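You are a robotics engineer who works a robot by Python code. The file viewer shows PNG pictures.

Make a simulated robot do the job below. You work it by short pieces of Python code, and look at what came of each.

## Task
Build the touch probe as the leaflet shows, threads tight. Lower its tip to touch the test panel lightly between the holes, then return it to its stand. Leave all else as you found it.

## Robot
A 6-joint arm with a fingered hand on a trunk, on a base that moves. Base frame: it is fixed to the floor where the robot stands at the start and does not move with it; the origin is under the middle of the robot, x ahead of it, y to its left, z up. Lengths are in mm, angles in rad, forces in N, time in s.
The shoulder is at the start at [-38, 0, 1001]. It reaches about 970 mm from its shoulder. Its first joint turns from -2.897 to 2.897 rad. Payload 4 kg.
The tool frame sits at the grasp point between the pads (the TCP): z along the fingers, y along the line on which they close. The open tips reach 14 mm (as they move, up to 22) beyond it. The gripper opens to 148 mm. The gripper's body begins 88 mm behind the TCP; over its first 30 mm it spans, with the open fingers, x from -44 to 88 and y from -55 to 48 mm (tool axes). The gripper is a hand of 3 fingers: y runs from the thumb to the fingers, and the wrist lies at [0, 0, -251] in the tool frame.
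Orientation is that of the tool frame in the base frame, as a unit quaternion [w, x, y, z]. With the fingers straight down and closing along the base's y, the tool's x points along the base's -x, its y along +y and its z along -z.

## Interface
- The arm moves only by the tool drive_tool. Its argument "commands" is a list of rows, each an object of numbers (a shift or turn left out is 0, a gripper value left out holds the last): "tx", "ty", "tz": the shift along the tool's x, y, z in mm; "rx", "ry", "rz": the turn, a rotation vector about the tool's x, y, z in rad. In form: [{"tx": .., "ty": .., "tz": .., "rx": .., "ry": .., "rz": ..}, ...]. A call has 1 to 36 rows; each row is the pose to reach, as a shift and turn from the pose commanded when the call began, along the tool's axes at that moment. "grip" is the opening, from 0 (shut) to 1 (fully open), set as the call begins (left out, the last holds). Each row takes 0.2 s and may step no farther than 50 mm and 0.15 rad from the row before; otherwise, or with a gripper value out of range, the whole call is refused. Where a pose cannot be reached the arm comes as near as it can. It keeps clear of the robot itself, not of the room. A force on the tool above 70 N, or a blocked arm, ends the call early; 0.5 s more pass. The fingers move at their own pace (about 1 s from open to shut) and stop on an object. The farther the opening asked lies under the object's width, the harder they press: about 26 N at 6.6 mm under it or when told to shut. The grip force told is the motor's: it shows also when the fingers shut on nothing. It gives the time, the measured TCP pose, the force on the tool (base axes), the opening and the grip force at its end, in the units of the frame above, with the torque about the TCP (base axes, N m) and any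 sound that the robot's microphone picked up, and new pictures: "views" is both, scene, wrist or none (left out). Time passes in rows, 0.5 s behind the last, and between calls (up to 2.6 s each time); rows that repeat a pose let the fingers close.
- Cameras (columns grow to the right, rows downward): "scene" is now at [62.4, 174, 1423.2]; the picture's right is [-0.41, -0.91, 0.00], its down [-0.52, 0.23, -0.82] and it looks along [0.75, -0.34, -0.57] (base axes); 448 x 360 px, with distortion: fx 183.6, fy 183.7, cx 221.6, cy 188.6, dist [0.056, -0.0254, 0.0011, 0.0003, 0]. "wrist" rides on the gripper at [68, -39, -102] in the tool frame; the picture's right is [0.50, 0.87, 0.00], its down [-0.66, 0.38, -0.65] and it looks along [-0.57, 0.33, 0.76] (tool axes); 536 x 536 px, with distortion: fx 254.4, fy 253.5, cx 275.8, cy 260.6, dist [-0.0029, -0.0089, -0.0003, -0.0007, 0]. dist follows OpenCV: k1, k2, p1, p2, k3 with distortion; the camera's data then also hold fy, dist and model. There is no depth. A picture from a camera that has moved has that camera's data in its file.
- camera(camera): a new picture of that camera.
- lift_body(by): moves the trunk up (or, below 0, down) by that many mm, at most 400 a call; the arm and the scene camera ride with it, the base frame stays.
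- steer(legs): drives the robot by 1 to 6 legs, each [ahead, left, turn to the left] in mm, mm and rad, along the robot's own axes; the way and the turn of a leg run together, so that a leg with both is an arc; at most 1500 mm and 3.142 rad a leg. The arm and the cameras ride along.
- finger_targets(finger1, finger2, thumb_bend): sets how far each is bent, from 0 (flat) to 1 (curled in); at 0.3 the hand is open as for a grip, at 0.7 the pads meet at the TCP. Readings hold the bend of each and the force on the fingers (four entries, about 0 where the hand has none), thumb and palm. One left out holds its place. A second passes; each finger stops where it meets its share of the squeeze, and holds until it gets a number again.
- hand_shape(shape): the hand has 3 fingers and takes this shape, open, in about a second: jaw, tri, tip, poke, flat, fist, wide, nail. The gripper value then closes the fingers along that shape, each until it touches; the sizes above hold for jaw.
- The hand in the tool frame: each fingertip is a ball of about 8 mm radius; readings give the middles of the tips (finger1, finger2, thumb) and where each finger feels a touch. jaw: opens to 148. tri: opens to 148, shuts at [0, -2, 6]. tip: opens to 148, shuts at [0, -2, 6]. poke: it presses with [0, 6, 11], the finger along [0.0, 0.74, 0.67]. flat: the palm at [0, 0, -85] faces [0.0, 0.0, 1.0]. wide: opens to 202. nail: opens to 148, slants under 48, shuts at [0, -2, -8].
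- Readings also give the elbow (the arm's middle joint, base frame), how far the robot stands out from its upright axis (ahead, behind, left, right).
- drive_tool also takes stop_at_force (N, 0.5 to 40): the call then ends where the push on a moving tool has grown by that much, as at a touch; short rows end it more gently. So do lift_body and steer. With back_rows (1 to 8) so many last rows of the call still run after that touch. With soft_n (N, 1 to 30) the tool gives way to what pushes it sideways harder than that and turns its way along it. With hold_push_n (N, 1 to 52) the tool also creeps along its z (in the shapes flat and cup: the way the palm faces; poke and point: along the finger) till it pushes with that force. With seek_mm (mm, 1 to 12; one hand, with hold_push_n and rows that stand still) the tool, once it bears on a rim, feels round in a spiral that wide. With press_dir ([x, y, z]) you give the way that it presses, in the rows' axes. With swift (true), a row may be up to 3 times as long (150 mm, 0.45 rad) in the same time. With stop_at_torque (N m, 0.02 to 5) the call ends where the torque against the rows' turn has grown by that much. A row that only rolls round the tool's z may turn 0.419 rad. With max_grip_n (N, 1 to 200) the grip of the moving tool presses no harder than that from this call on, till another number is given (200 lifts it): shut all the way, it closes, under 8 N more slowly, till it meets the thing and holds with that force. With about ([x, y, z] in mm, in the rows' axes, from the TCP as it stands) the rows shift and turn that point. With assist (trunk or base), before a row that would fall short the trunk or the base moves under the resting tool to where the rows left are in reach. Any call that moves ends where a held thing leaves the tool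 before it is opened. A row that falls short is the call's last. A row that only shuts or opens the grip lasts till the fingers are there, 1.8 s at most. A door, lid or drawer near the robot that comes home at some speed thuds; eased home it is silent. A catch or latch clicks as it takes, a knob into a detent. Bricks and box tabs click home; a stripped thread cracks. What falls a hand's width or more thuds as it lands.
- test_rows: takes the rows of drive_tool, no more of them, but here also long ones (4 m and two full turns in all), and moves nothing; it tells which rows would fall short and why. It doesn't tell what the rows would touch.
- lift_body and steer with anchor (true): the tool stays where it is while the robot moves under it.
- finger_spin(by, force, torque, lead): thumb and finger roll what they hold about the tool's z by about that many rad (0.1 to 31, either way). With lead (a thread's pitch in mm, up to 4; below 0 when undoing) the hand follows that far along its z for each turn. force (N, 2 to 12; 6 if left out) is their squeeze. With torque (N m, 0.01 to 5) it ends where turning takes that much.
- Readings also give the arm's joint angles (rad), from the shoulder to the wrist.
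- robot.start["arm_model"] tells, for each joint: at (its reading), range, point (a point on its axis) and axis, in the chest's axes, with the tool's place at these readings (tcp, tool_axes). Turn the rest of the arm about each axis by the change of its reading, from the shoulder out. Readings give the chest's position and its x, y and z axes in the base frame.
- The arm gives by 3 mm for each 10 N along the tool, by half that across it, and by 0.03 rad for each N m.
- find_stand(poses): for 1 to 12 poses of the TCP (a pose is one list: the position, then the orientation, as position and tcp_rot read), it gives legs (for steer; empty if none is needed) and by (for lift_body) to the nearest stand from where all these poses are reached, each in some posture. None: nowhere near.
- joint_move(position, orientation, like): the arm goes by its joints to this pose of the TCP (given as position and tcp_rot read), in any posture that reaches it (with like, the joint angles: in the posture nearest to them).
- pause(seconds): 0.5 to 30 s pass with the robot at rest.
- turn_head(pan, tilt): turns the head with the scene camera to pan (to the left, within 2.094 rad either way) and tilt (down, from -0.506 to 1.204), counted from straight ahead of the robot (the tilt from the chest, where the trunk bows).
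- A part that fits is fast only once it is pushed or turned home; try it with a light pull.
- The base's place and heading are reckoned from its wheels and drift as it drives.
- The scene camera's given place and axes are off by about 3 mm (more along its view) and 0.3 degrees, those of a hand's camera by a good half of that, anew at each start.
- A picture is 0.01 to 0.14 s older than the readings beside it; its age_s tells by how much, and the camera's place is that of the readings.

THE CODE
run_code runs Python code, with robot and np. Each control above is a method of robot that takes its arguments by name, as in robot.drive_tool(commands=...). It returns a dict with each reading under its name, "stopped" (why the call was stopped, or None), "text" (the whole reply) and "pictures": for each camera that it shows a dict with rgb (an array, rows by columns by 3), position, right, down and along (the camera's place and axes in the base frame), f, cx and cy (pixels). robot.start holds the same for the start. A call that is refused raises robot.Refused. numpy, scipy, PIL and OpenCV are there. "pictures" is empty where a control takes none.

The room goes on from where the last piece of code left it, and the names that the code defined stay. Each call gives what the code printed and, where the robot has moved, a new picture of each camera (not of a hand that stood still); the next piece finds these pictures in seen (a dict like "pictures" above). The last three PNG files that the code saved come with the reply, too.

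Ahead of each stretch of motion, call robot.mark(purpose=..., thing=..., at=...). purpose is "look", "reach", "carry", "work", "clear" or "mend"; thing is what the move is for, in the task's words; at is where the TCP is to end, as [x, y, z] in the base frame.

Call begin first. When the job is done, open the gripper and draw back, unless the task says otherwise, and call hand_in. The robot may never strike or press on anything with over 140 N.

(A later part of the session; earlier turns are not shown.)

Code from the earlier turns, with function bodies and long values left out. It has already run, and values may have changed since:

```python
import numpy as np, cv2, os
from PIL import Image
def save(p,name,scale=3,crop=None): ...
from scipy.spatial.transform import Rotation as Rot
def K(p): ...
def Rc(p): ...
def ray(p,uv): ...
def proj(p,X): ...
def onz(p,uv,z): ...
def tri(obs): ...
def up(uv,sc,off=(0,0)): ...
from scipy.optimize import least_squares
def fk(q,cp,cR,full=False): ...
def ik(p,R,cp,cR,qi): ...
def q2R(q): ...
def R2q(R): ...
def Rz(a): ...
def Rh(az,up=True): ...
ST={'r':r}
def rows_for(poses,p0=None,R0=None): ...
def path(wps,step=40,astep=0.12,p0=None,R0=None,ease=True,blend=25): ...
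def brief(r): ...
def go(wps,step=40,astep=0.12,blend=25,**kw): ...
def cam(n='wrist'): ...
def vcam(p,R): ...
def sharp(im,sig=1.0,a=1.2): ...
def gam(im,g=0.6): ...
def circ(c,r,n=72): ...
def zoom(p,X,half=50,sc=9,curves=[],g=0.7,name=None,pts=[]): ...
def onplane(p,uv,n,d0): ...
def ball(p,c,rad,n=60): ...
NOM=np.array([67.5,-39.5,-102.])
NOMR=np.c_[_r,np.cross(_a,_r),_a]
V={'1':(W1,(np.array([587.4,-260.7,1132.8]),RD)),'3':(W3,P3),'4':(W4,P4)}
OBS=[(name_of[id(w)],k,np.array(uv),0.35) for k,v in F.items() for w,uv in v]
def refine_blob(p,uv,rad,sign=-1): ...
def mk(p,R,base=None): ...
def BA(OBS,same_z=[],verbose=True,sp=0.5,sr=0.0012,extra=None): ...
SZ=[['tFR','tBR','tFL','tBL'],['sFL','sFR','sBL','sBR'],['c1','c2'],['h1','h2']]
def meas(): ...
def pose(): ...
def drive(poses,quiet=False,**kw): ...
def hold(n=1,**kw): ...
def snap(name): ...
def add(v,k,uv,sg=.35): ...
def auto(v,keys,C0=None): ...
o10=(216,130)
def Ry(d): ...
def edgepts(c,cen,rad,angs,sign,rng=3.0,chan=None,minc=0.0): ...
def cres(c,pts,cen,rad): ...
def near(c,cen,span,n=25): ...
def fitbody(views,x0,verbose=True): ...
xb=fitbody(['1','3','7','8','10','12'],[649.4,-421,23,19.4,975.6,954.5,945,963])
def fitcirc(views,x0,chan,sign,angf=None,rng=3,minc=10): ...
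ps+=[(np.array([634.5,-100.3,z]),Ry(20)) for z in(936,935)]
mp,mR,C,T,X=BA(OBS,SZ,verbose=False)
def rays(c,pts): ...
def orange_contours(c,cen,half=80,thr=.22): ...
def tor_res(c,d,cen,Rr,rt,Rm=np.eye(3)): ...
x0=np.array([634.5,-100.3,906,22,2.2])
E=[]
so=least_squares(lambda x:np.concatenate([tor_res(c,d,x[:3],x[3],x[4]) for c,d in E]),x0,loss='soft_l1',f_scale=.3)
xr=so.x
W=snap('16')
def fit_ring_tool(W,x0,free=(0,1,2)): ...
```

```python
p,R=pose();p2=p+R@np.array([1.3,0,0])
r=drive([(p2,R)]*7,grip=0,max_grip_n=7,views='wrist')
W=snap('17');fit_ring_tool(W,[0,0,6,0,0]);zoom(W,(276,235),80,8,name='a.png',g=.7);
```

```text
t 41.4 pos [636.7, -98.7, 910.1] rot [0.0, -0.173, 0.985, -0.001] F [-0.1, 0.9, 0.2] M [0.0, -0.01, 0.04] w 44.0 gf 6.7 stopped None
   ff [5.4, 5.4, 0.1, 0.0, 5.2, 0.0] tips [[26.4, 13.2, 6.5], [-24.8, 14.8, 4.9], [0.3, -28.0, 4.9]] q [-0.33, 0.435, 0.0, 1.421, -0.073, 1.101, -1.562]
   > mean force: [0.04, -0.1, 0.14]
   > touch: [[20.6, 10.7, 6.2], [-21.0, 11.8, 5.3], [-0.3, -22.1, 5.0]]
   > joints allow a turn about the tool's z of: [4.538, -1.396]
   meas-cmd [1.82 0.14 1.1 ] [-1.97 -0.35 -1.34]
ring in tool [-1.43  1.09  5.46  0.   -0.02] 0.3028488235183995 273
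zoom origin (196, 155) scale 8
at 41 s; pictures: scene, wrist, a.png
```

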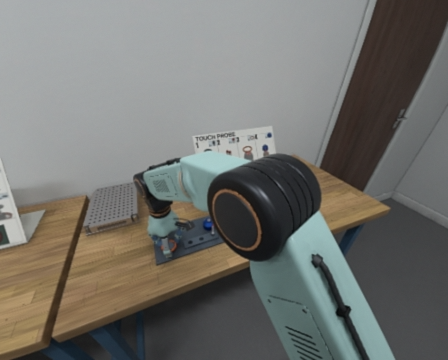

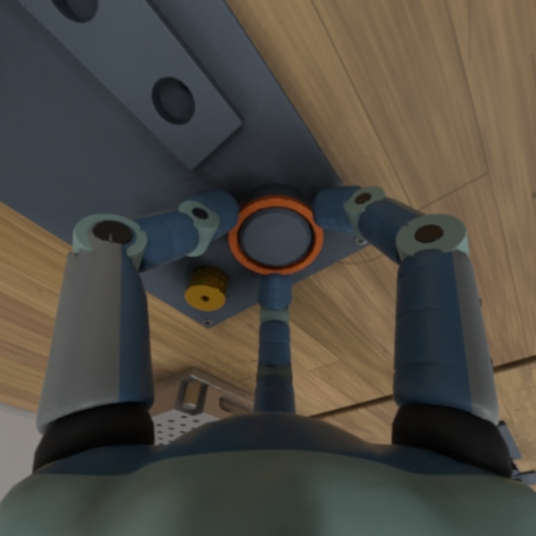

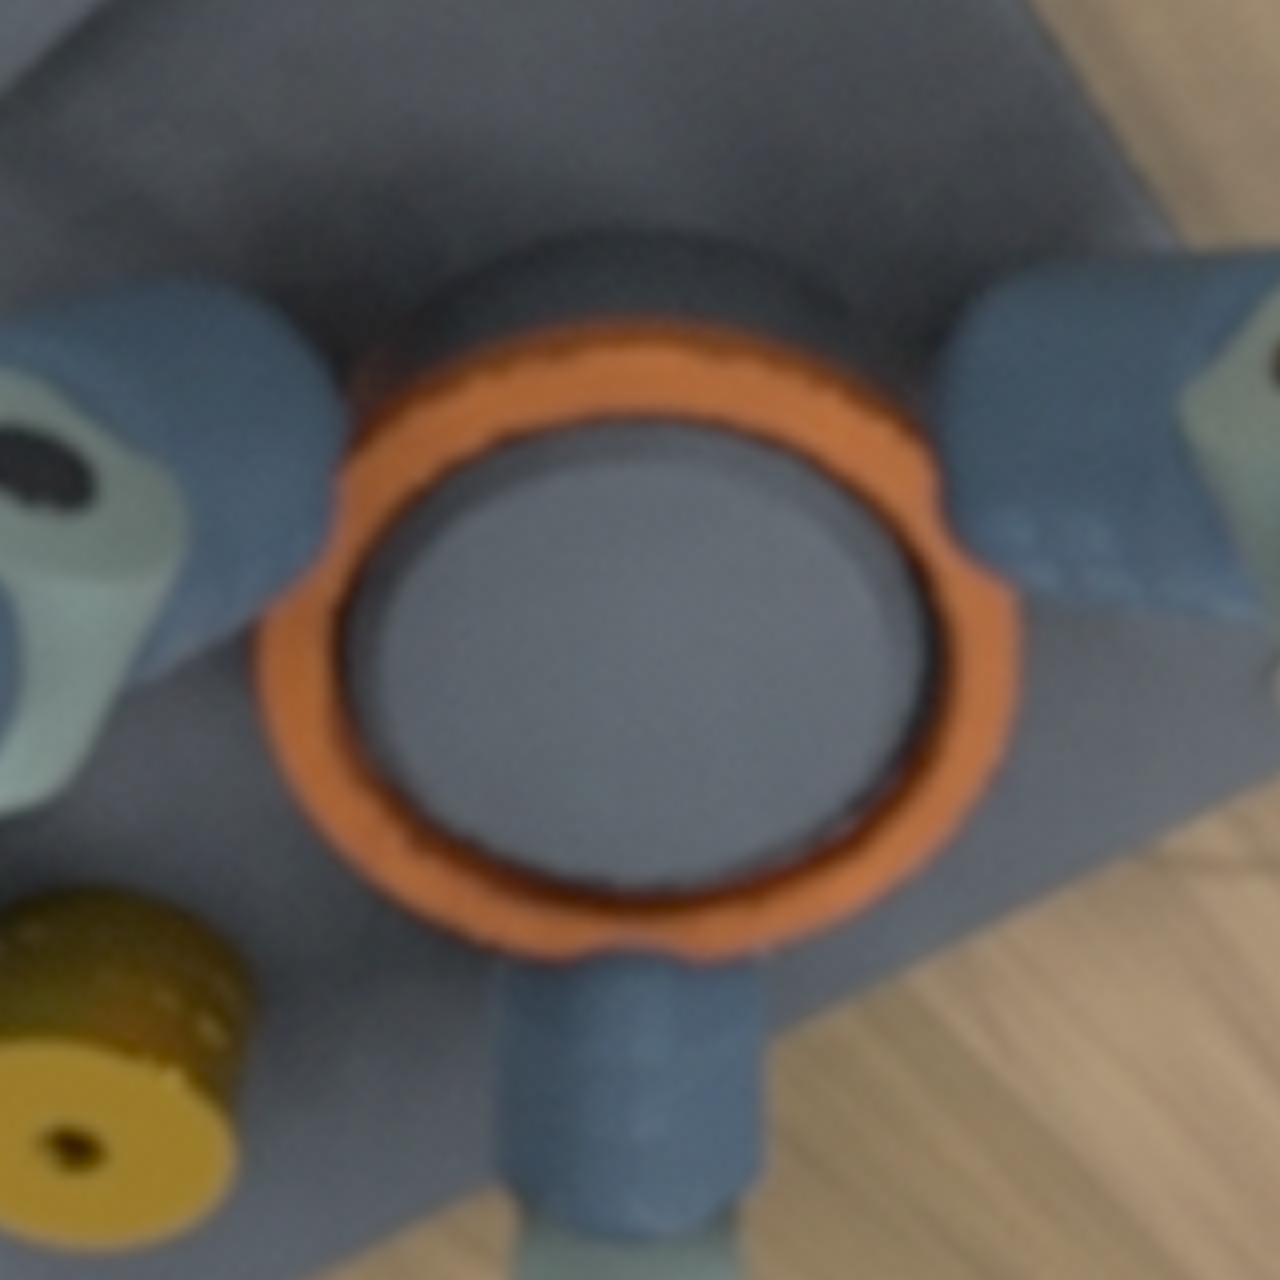

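```python
robot.mark(purpose='carry',thing='O-ring',at=[649.8,-420.8,973])
ST['cmd']=(np.array([636.0,-98.7,909.5]),Ry(20))
p=pose()[0]
ps=[(p+[0,0,dz],Ry(20)) for dz in(3,8,18)]
ps+=path([(p+[0,0,90],Ry(20)),([647,-370,1030],Ry(20)),([650,-420.8,1028],Ry(20)),([650,-420.8,1008],Ry(20))],step=35,blend=18,p0=ps[-1][0],R0=Ry(20))
ps+=[(np.array([650,-420.8,z]),Ry(20)) for z in(1002,998,996)]
r=drive(ps,views='wrist')
W=snap('18');rt=fit_ring_tool(W,[-1,1,6,0,0]);zoom(W,(276,220),80,8,name='a.png',g=.55);save(W,'b.png',2)
```

```text
t 45.5 pos [651.0, -419.0, 995.7] rot [0.0, -0.173, 0.985, -0.001] F [0.0, -0.4, 0.3] M [-0.01, 0.0, 0.03] w 43.9 gf 7.5 stopped None
   ff [5.4, 5.5, 0.0, 0.1, 5.2, 0.0] tips [[26.3, 14.7, 4.8], [-24.8, 14.8, 4.9], [0.3, -28.0, 4.9]] q [0.288, 0.387, 0.0, 1.241, 0.056, 1.323, -2.217]
   > touch: [[20.6, 10.6, 5.3], [-19.5, 11.9, 4.7], [0.4, -22.9, 4.3]]
   > joints allow a turn about the tool's z of: [5.236, -0.698]
   meas-cmd [ 1.   1.8 -0.3] [-1.97 -0.35 -1.34]
ring in tool [-0.48  0.32  4.18 -0.02 -0.01] 0.475387521794929 252
zoom origin (196, 140) scale 8
at 46 s; pictures: scene, wrist, a.png, b.png
```

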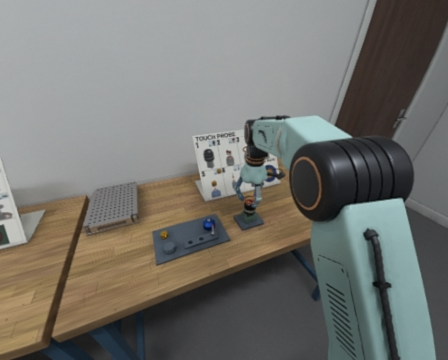

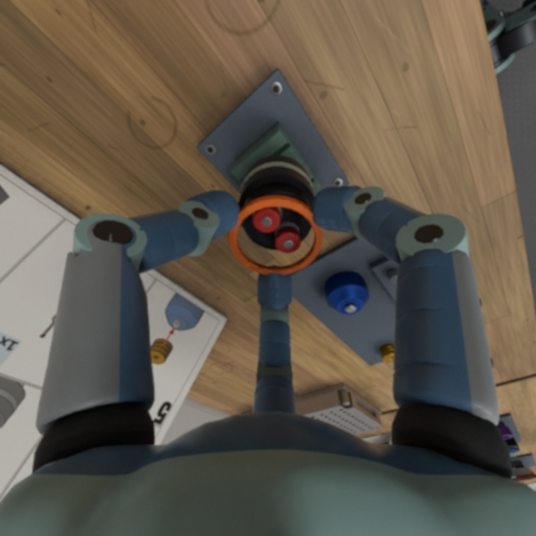

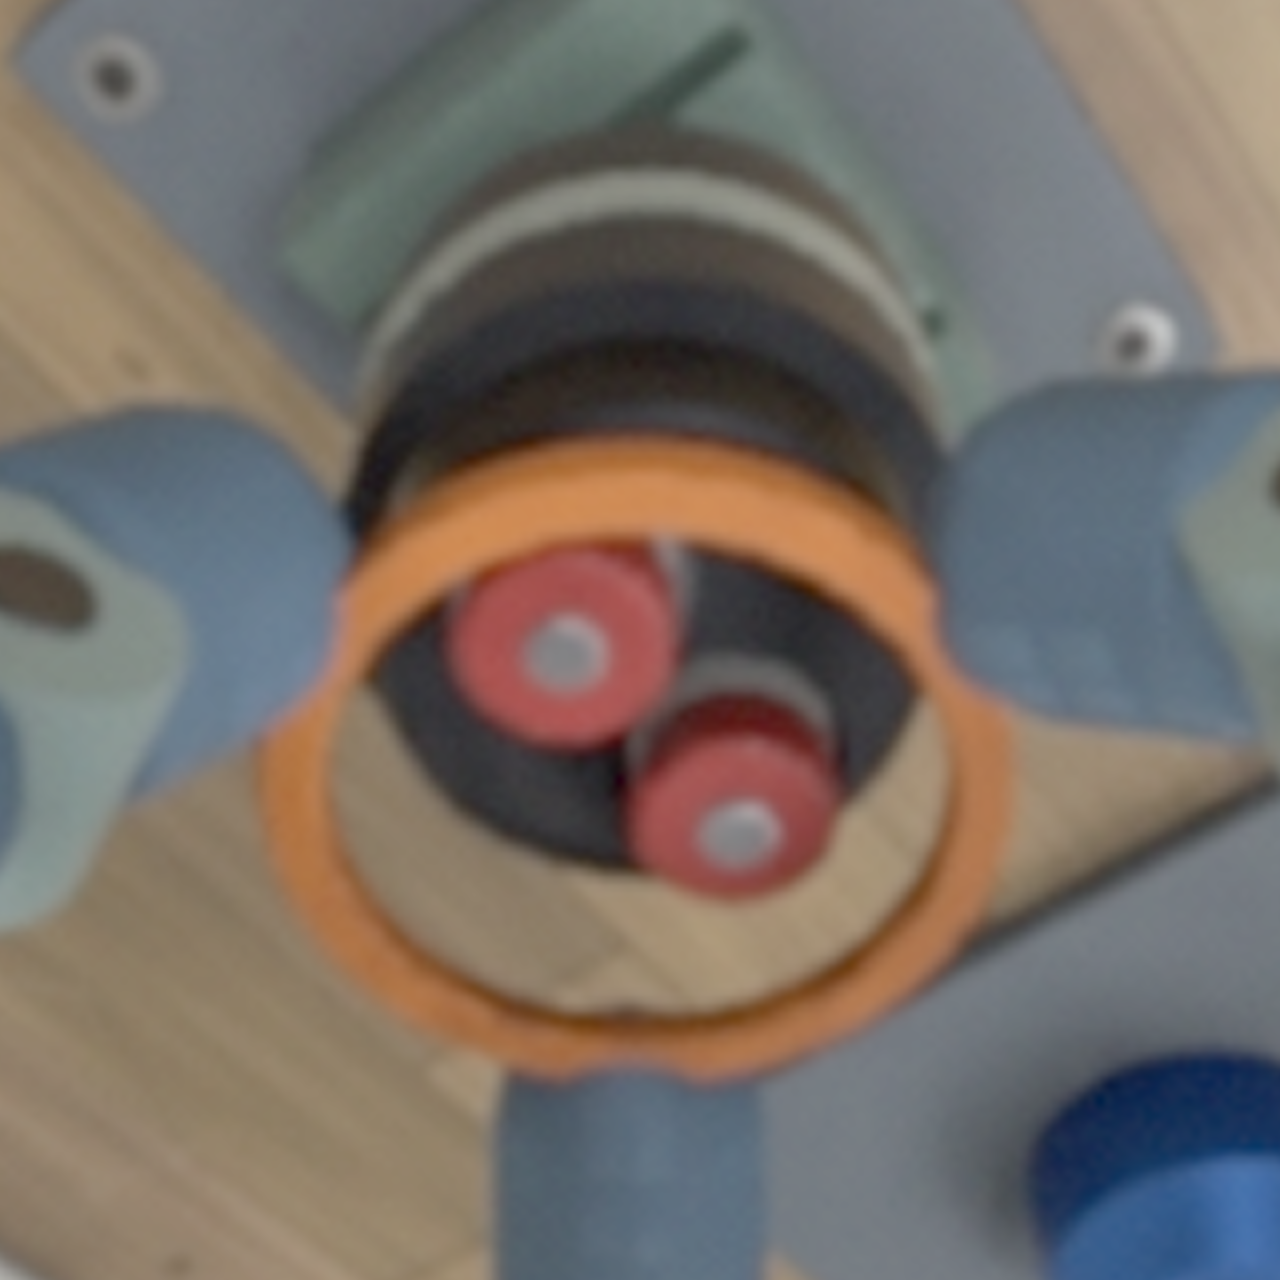

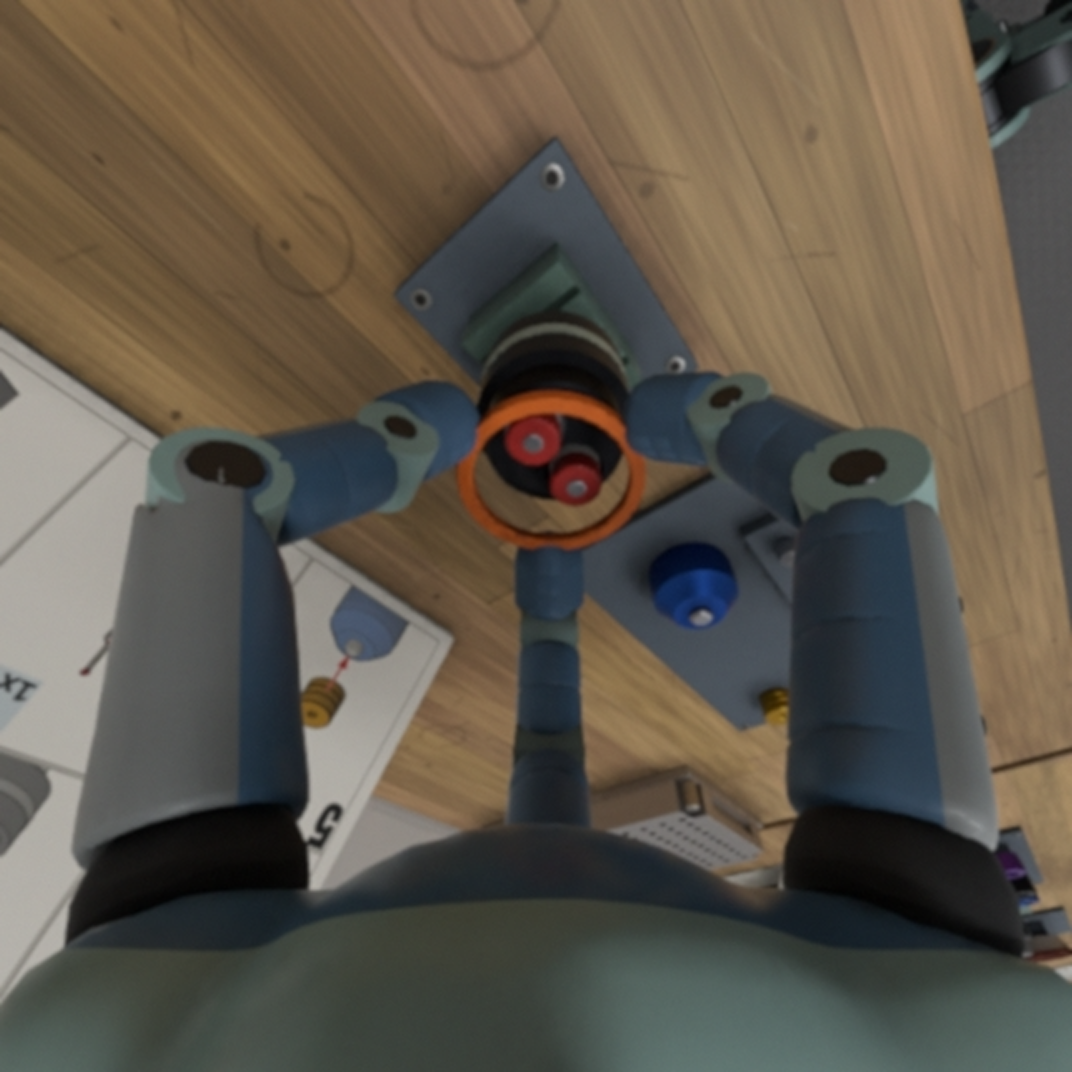

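```python
auto('18',['sFR','sBR']);add('18','sFL',up((1134,343),8,(196,140)),.5);add('18','blue',up((702,617),2),.6)
add('18','pA',up((567,654),8,(196,140)));add('18','pB',up((739,833),8,(196,140)));add('14','pA',up((473,768),12,(236,135)));add('10','pB',up((743,790),12,o10))
mp,mR,C,T,X=BA(OBS,SZ,verbose=False);TCm=mk(mp,mR)
print(mp,T['18'][0],X['pA'],X['pB'],(X['pA']+X['pB'])/2)
xb=fitbody(['1','3','7','8','10','12','14'],xb)
def bodyxy(v,span=55,c=None):
    c=c or C[v];x=xb[:2].copy()
    for it in range(3):
        cen=lambda z:np.r_[x,z]
        E=[(5,edgepts(c,cen(xb[5]),xb[2],near(c,cen(0),span),+1,2.5)),(6,edgepts(c,cen(xb[6]),xb[2],near(c,cen(0),span*.7),-1,2.5))]
        so=least_squares(lambda x:np.concatenate([cres(c,p,np.r_[x,xb[zi]],xb[2]) for zi,p in E]),x,loss='soft_l1',f_scale=.2);x=so.x
    return x
for v in['3','7','10','12','14','18']: print(v,bodyxy(v))
rt=fit_ring_tool(V['17'][0],[-1,1,6,0,0]);rt2=fit_ring_tool(V['18'][0],[-1,1,6,0,0])
for q in(rt,rt2): print(T['18'][0]+T['18'][1]@q[:3])
```

```text
18 sFR [275.29  88.78] [-1.35 -0.84]
18 sBR [209.75 149.48] [-1.06 -0.74]
[  66.83  -38.35 -102.  ] [ 650.59 -420.88  995.46] [ 648.78 -429.39  987.09] [ 649.69 -410.65  986.27] [ 649.24 -420.02  986.68]
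[ 649.76 -420.06   23.39   19.48  975.    953.95  944.71  964.68] 0.24960622465151913 732
3 [ 650.   -420.19]
7 [ 649.72 -420.13]
10 [ 649.61 -420.15]
12 [ 649.5  -420.01]
14 [ 649.57 -420.02]
18 [ 649.78 -419.89]
ring in tool [-1.23  1.2   5.41  0.   -0.02] 0.3266229126467328 275
ring in tool [-0.3   0.47  4.18 -0.02 -0.01] 0.4753069868480763 252
[ 651.33 -419.34  990.05]
[ 650.72 -420.35  991.28]
at 46 s; pictures: none, as the robot has not moved
```

```python
ST['cmd']=(T['18'][0].copy(),Ry(20))
p=T['18'][0]+[-1.1,-0.2,0]
ps=[(np.r_[p[:2],z],Ry(20)) for z in [993,990,987,985,984]]
r=drive(ps,stop_at_force=2.5,views='wrist')
W=snap('19');auto('19',['sFR','sBR']);rt=fit_ring_tool(W,[-1,1,6,0,0])
def locate(v):
    W,P=V[v];Rt=Rc(W)@NOMR.T;p0=(W['position']-Rt@NOM+P[0])/2
    ob=[(k,uv,sg) for vv,k,uv,sg in OBS if vv==v]
    def un(x):
        R=Rot.from_rotvec(x[3:]*1e-3).as_matrix()@Rt;return p0+x[:3],R
    def f(x):
        p,R=un(x);c=mk(p+R@mp,R@mR,W)
        return np.r_[np.concatenate([(proj(c,X[k])[0]-uv)/sg for k,uv,sg in ob]),x[:3]/.5,x[3:]/1.2]
    so=least_squares(f,np.zeros(6),loss='soft_l1',f_scale=2);p,R=un(so.x);T[v]=(p,R);C[v]=mk(p+R@mp,R@mR,W);print('located',v,p,'cost',so.cost);return p,R
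p,R=locate('19');print('ring',p+R@rt[:3],'body',bodyxy('19'))
zoom(W,(276,220),80,8,name='a.png',g=.55);
```

```text
t 46.9 pos [649.6, -420.2, 983.5] rot [0.0, -0.173, 0.985, -0.001] F [-0.6, 0.2, -0.7] M [-0.01, -0.01, -0.02] w 43.9 gf 6.6 stopped None
   ff [5.2, 5.5, 0.0, 0.1, 5.6, 0.0] tips [[26.3, 14.7, 4.8], [-26.2, 14.0, 5.5], [0.3, -28.0, 4.9]] q [0.286, 0.391, 0.0, 1.265, 0.056, 1.293, -2.217]
   > touch: [[21.4, 10.1, 4.6], [-20.4, 11.6, 5.2], [0.6, -22.5, 4.9]]
   > joints allow a turn about the tool's z of: [5.236, -0.698]
   meas-cmd [ 0.11  0.88 -0.5 ] [-1.97 -0.35 -1.34]
19 sFR [274.74  91.25] [-0.16  0.46]
19 sBR [206.34 154.39] [0.3  0.24]
ring in tool [-1.41  1.    4.54 -0.01  0.01] 0.43797866703058086 229
located 19 [ 650.03 -420.58  983.72] cost 0.5428784164405025
ring [ 651.03 -419.16  979.18] body [ 649.51 -419.97]
zoom origin (196, 140) scale 8
at 47 s; pictures: scene, wrist, a.png
```

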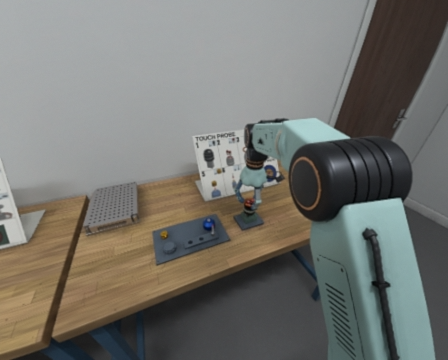

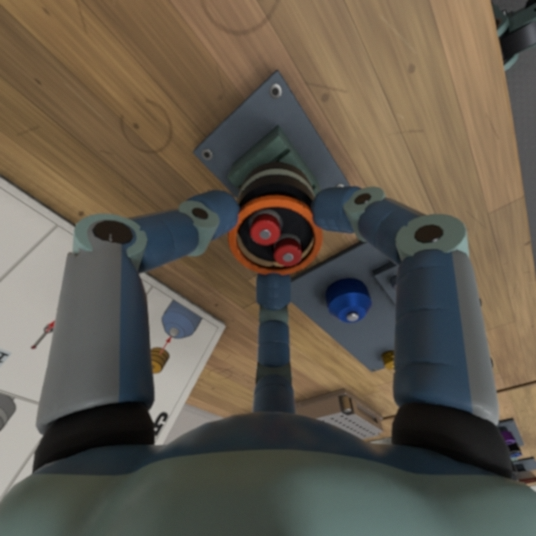

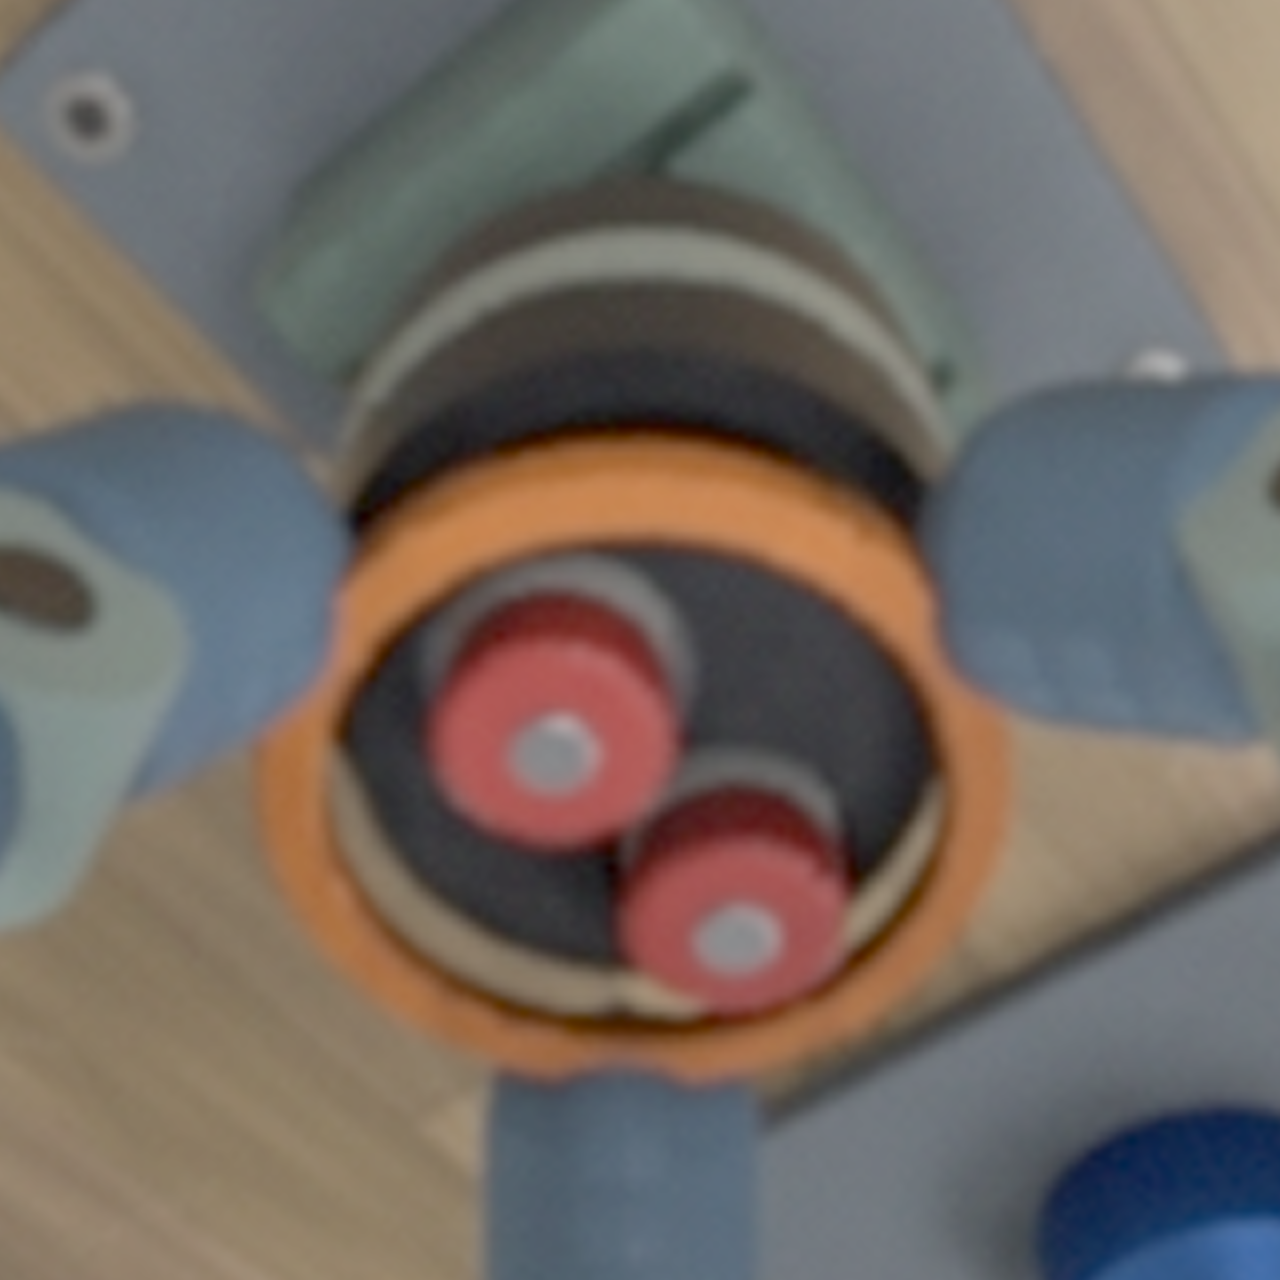

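```python
ST['cmd']=(T['19'][0].copy(),Ry(20))
p=T['19'][0]+[-1.1,-0.5,0]
ps=[(np.r_[p[:2],z],Ry(20)) for z in [983,982,981,980,979,978,977,976,975,974,973,972]]
r=drive(ps,stop_at_force=2.5,views='wrist')
W=snap('20');auto('20',['sFR','sBR']);rt=fit_ring_tool(W,[-1,1,6,0,0])
p,R=locate('20');print('ring',p+R@rt[:3],'body',bodyxy('20'))
zoom(W,(276,220),80,8,name='a.png',g=.55);
```

```text
t 48.7 pos [649.0, -421.6, 980.3] rot [0.0, -0.173, 0.985, 0.0] F [0.2, -0.1, 0.6] M [0.01, 0.03, 0.02] w 44.1 gf 7.0 stopped stopped in row 7: the force on the tool changed by as much as was asked; the commanded pose now lies on the row's line, as far along as the tool got
   ff [5.9, 5.9, 0.0, 0.0, 5.4, 0.0] tips [[26.3, 14.7, 4.8], [-25.1, 14.8, 4.7], [0.3, -28.0, 4.9]] q [0.29, 0.391, 0.0, 1.276, 0.058, 1.285, -2.22]
   > touch: [[21.3, 10.5, 4.8], [-20.2, 12.2, 5.1], [0.5, -23.7, 5.2]]
   > joints allow a turn about the tool's z of: [5.236, -0.698]
   > stopped in row 7: the force on the tool changed by as much as was asked; the commanded pose now lies on the row's line, as far along as the tool got
   meas-cmd [0. 0. 0.] [0. 0. 0.]
20 sFR [274.52  94.76] [ 2.21 -1.48]
20 sBR [205.52 158.01] [ 2.14 -1.33]
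ring in tool [-1.88  1.59  5.12 -0.01 -0.  ] 0.47420495623905806 226
located 20 [ 649.11 -421.68  980.44] cost 1.7782222025752015
ring [ 650.34 -419.54  975.32] body [ 649.35 -420.13]
zoom origin (196, 140) scale 8
at 49 s; pictures: scene, wrist, a.png
```

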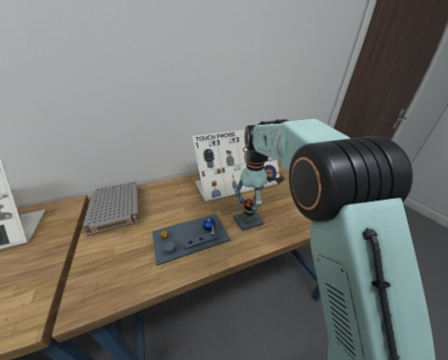

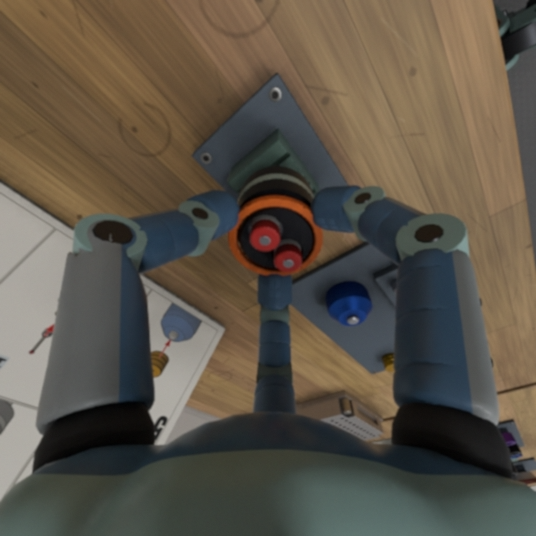

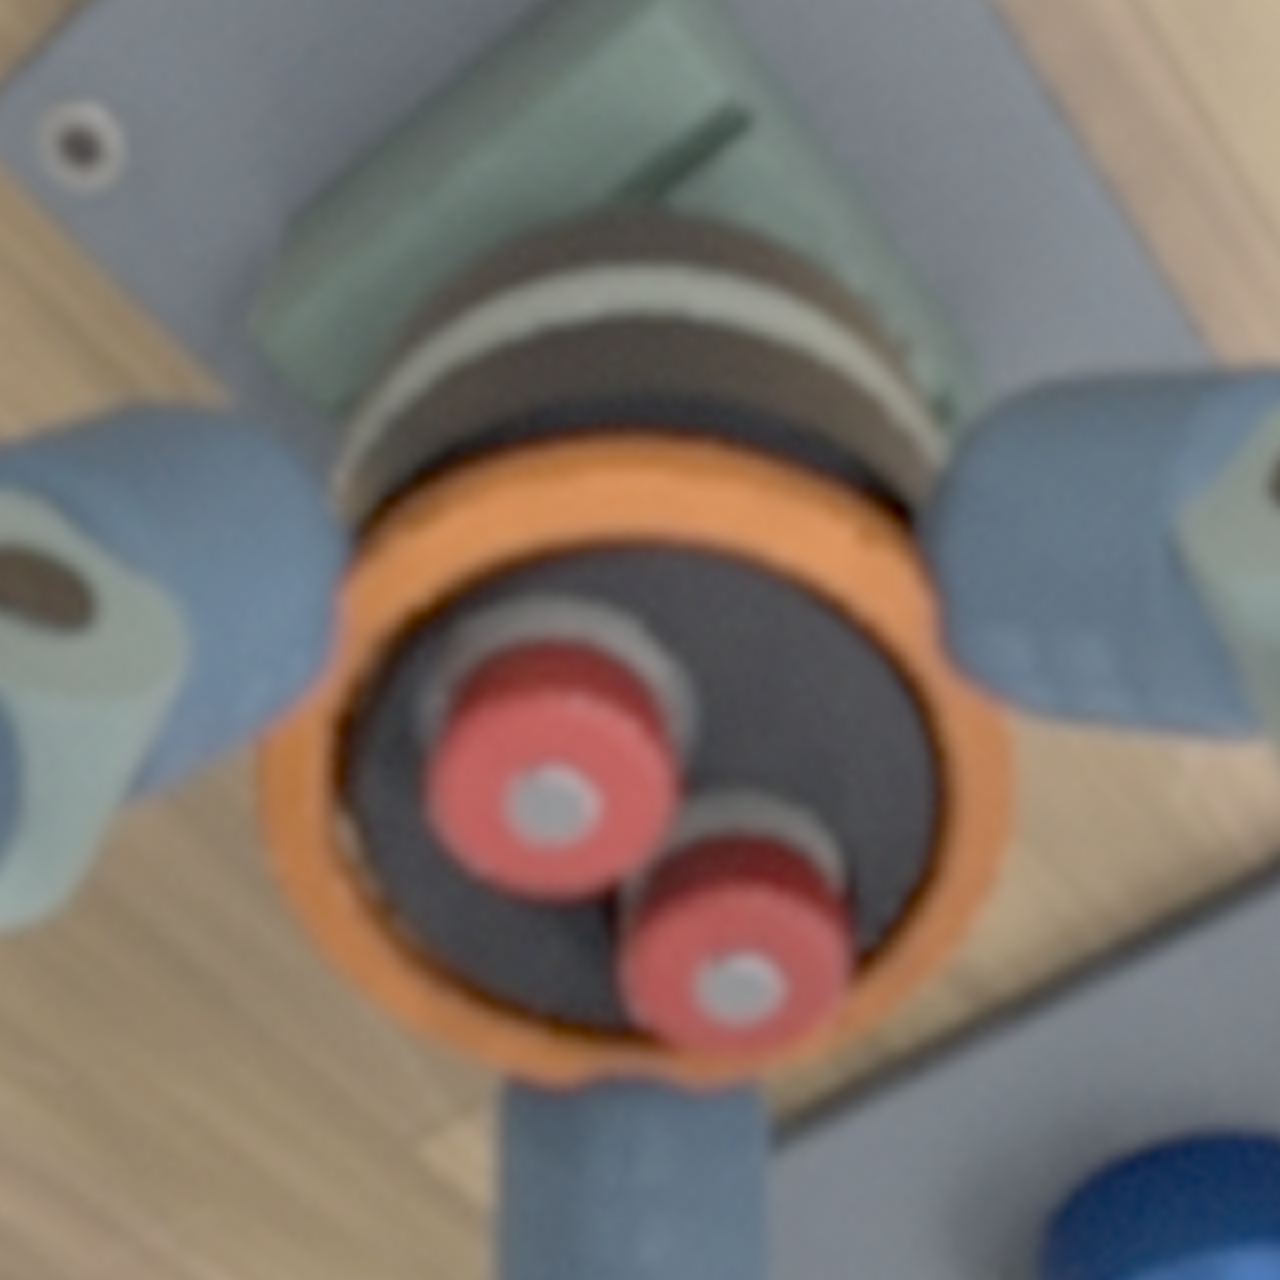

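```python
ST['cmd']=(T['20'][0].copy(),Ry(20))
p=T['20'][0]
ps=[(np.r_[p[:2],z],Ry(20)) for z in [979.5,978.5,977.5,976.5,975.5,974.5,973.5,972.5]]
r=drive(ps,stop_at_force=7,soft_n=1.5,views='wrist')
W=snap('21');auto('21',['sFR','sBR']);rt=fit_ring_tool(W,[-1,1,6,0,0])
p,R=locate('21');print('ring',p+R@rt[:3],'body',bodyxy('21'))
zoom(W,(276,220),80,8,name='a.png',g=.55);
```

```text
t 50.8 pos [648.6, -421.6, 973.2] rot [0.001, -0.173, 0.985, 0.0] F [0.2, 0.0, 0.5] M [0.04, 0.0, 0.03] w 42.9 gf 7.2 stopped None
   ff [5.1, 5.6, 0.0, 0.0, 5.4, 0.1] tips [[25.5, 14.0, 5.7], [-26.3, 14.6, 5.5], [0.3, -28.0, 4.9]] q [0.29, 0.394, 0.0, 1.293, 0.058, 1.262, -2.222]
   > touch: [[21.2, 11.5, 4.5], [-21.5, 12.1, 5.7], [-0.2, -21.5, 5.2]]
   > joints allow a turn about the tool's z of: [5.236, -0.698]
   meas-cmd [0. 0. 0.] [ 0.35 -1.97 -1.34]
21 sFR [274.7   97.54] [2.06 0.49]
21 sBR [203.49 162.42] [2.07 0.25]
ring in tool [-1.25  1.21  6.15 -0.01 -0.04] 0.49997561025340437 160
located 21 [ 648.88 -422.1   973.04] cost 1.6553273406122369
ring [ 649.65 -420.54  966.89] body [ 649.61 -420.15]
zoom origin (196, 140) scale 8
at 51 s; pictures: scene, wrist, a.png
```

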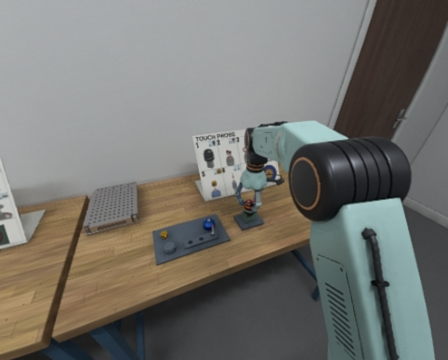

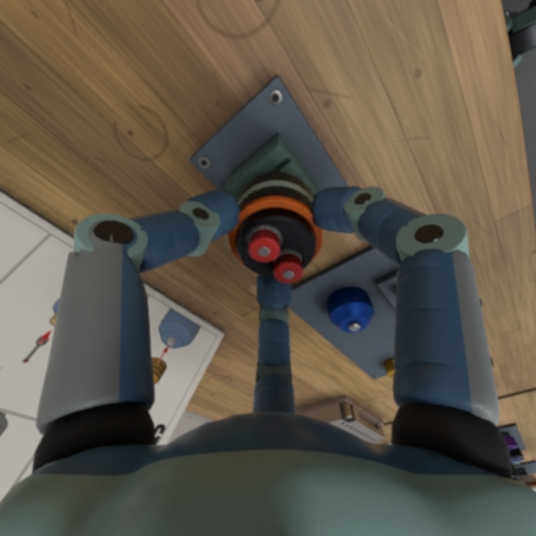

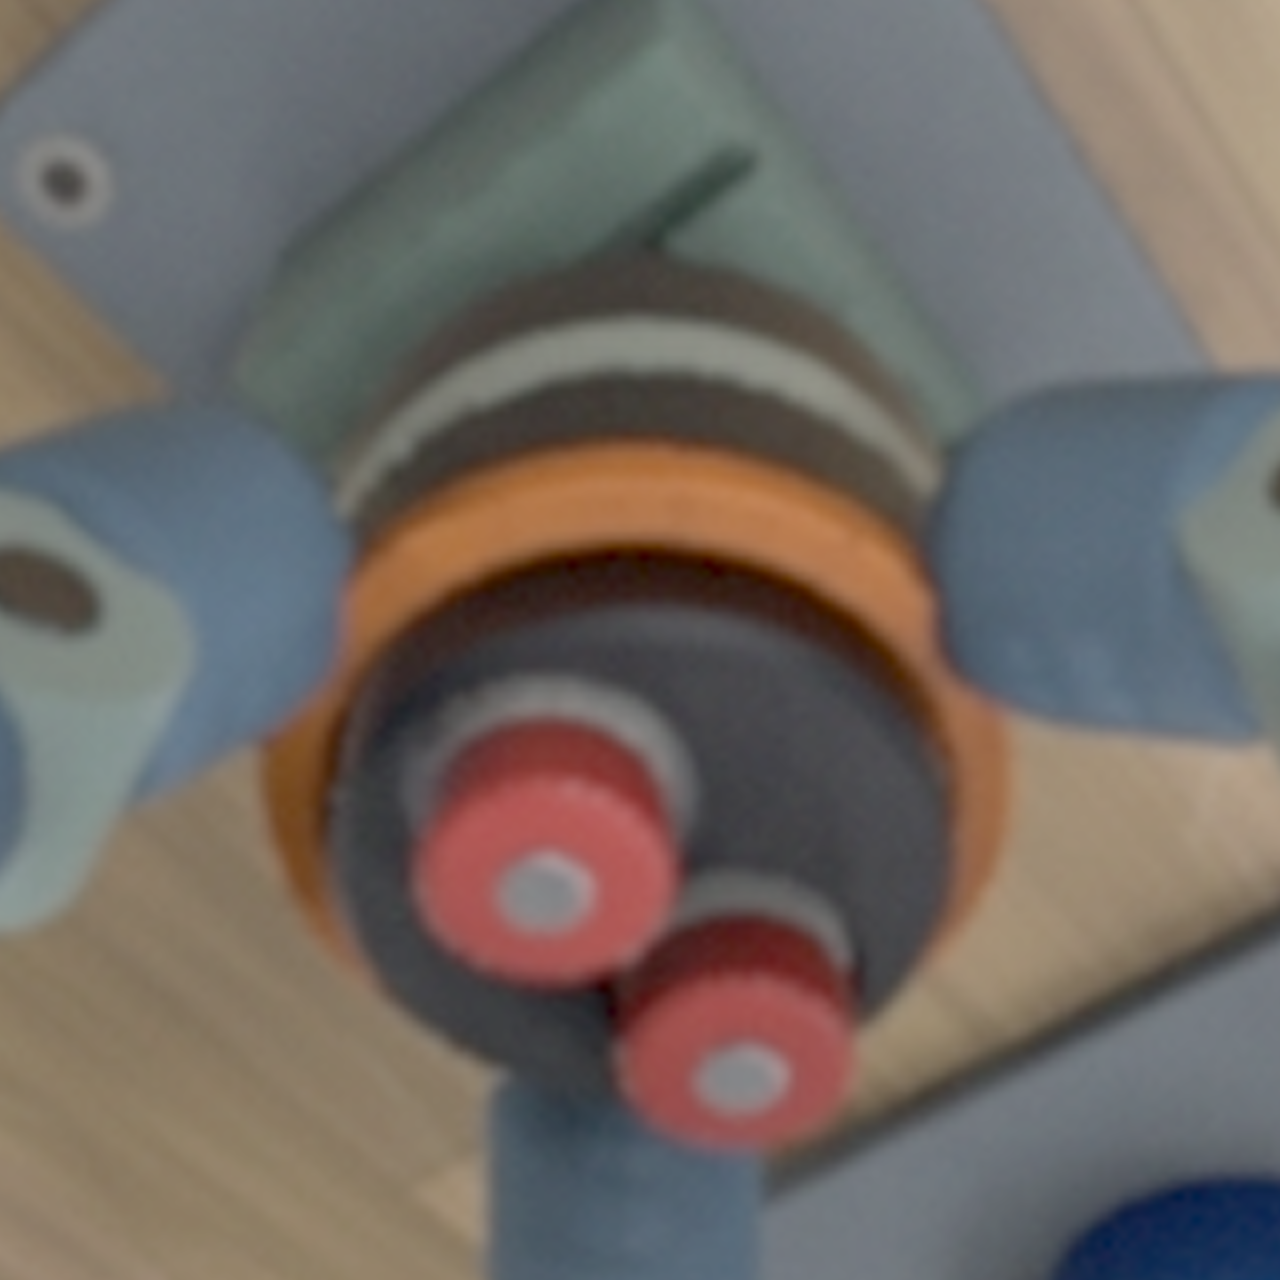

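```python
ST['cmd']=(T['21'][0].copy(),Ry(20));p=pose()[0]
r=drive([(np.r_[p[:2],z],Ry(20)) for z in [972,971,970,969,968]],stop_at_force=4)
robot.mark(purpose='clear',thing='O-ring',at=[649,-422,1025])
p=pose()[0];ST['cmd']=(p,Ry(20))
r=drive([pose()]*3+path([(np.r_[p[:2],1025],Ry(20))],step=25),grip=0.45,views='wrist')
W=snap('22');auto('22',['sFR','sBR','sFL']);rt=fit_ring_tool(W,[-1,1,58,0,0])
p,R=locate('22');print('ring',p+R@rt[:3],'body',bodyxy('22'))
zoom(W,(276,190),55,11,name='a.png',g=.55);
```

```text
t 52.5 pos [649.0, -420.4, 971.5] rot [0.001, -0.173, 0.985, 0.0] F [1.1, 1.2, 2.3] M [0.01, 0.02, -0.04] w 42.9 gf 7.2 stopped stopped in row 5: the force on the tool changed by as much as was asked; the commanded pose now lies on the row's line, as far along as the tool got
   ff [5.7, 6.1, 0.1, 0.0, 5.4, 0.0] tips [[25.5, 14.0, 5.7], [-25.7, 15.9, 6.6], [-0.3, -27.2, 4.2]] q [0.29, 0.396, 0.0, 1.297, 0.058, 1.258, -2.222]
   > touch: [[20.6, 10.9, 5.5], [-20.7, 12.1, 6.1], [-0.2, -22.9, 5.5]]
   > joints allow a turn about the tool's z of: [5.236, -0.698]
   > stopped in row 5: the force on the tool changed by as much as was asked; the commanded pose now lies on the row's line, as far along as the tool got
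   meas-cmd [0. 0. 0.] [0. 0. 0.]
t 55.2 pos [649.2, -424.5, 1024.7] rot [0.0, -0.173, 0.985, -0.001] F [0.7, 0.2, 0.7] M [0.01, -0.01, 0.0] w 67.3 gf 0.1 stopped None
   ff [0.0, 0.0, 0.0, 0.1, 0.1, 0.0] tips [[36.8, 20.0, 4.9], [-35.8, 21.2, 5.8], [-0.5, -40.5, 6.2]] q [0.3, 0.375, 0.0, 1.176, 0.058, 1.4, -2.224]
   > joints allow a turn about the tool's z of: [5.236, -0.698]
   meas-cmd [ 0.2 -4.1 -0.3] [-1.97 -0.35 -1.34]
22 sFR [276.72  89.77] [ 1.85 -0.16]
22 sBR [218.19 143.72] [ 1.73 -0.08]
22 sFL [331.06 174.09] [ 0.77 -0.16]
ring in tool [-2.38  3.42 59.73 -0.01 -0.06] 0.4828144598077991 142
located 22 [ 648.53 -424.57 1024.5 ] cost 1.6813454482278871
ring [ 649.57 -420.64  964.76] body [ 649.37 -420.29]
zoom origin (221, 135) scale 11
at 55 s; pictures: scene, wrist, a.png
```

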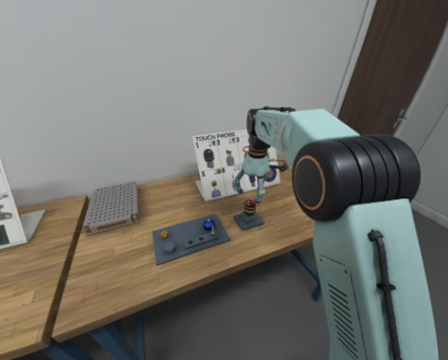

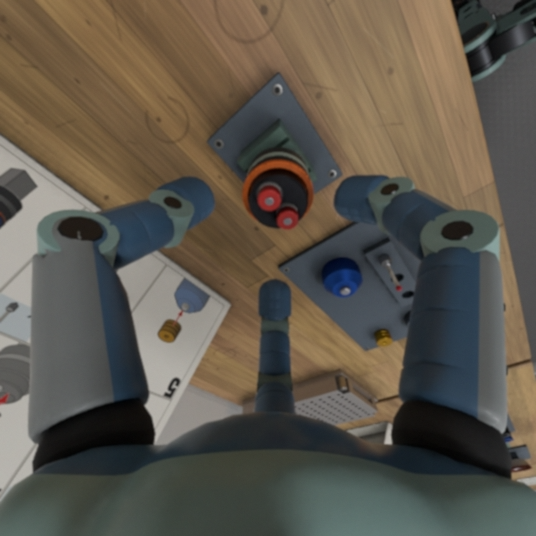

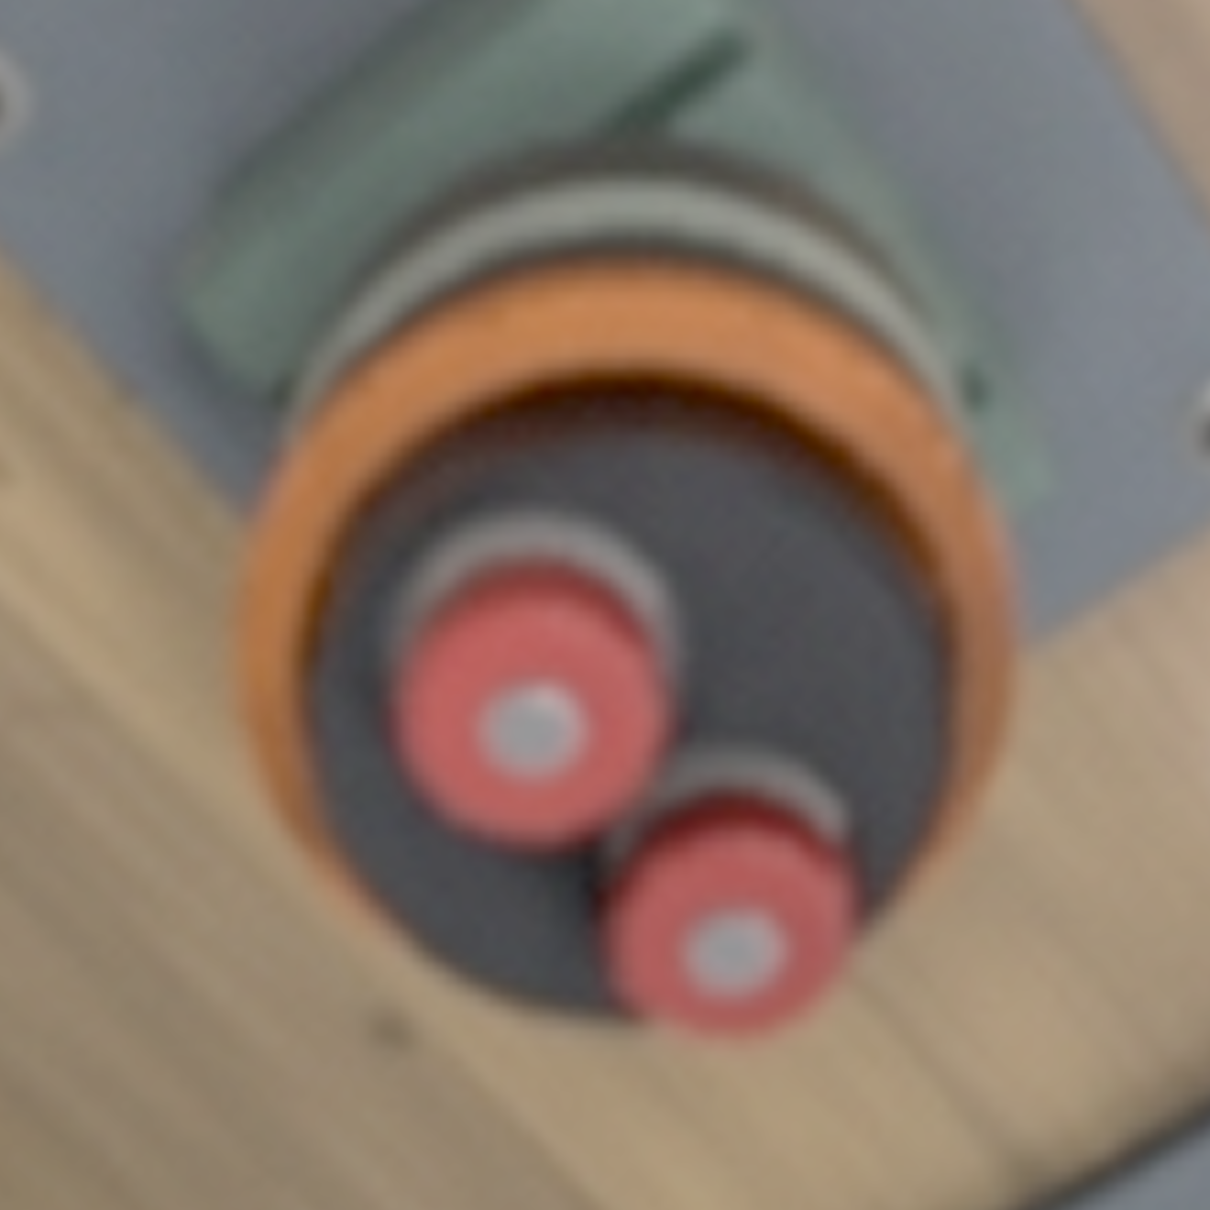

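```python
mp,mR,C,T,X=BA(OBS,SZ,verbose=False);TCm=mk(mp,mR);print(mp,X['blue'],X['brass'],X['ball'])
cc=X['blue'][:2]
cur=lambda:[circ(np.r_[cc,886.5],23),circ(np.r_[cc,908],23),circ(np.r_[cc,918],13.5),circ(np.r_[cc,923.5],4.5)]
ims=[zoom(C[v],np.r_[cc,905],h,sc,curves=cur(),g=.5) for v,h,sc in[('4',50,8),('11',80,5),('8',50,8),('21',40,10)]]
Image.fromarray(np.vstack([np.hstack(ims[:2]),np.hstack(ims[2:])])).save('a.png')
```

```text
[  66.95  -38.56 -102.  ] [ 679.17 -259.05  923.7 ] [699.15 -91.61 905.46] [ 624.88 -254.    947.83]
zoom origin (81, 146) scale 8
zoom origin (162, 25) scale 5
zoom origin (397, 153) scale 8
zoom origin (310, 272) scale 10
at 55 s; pictures: a.png
```

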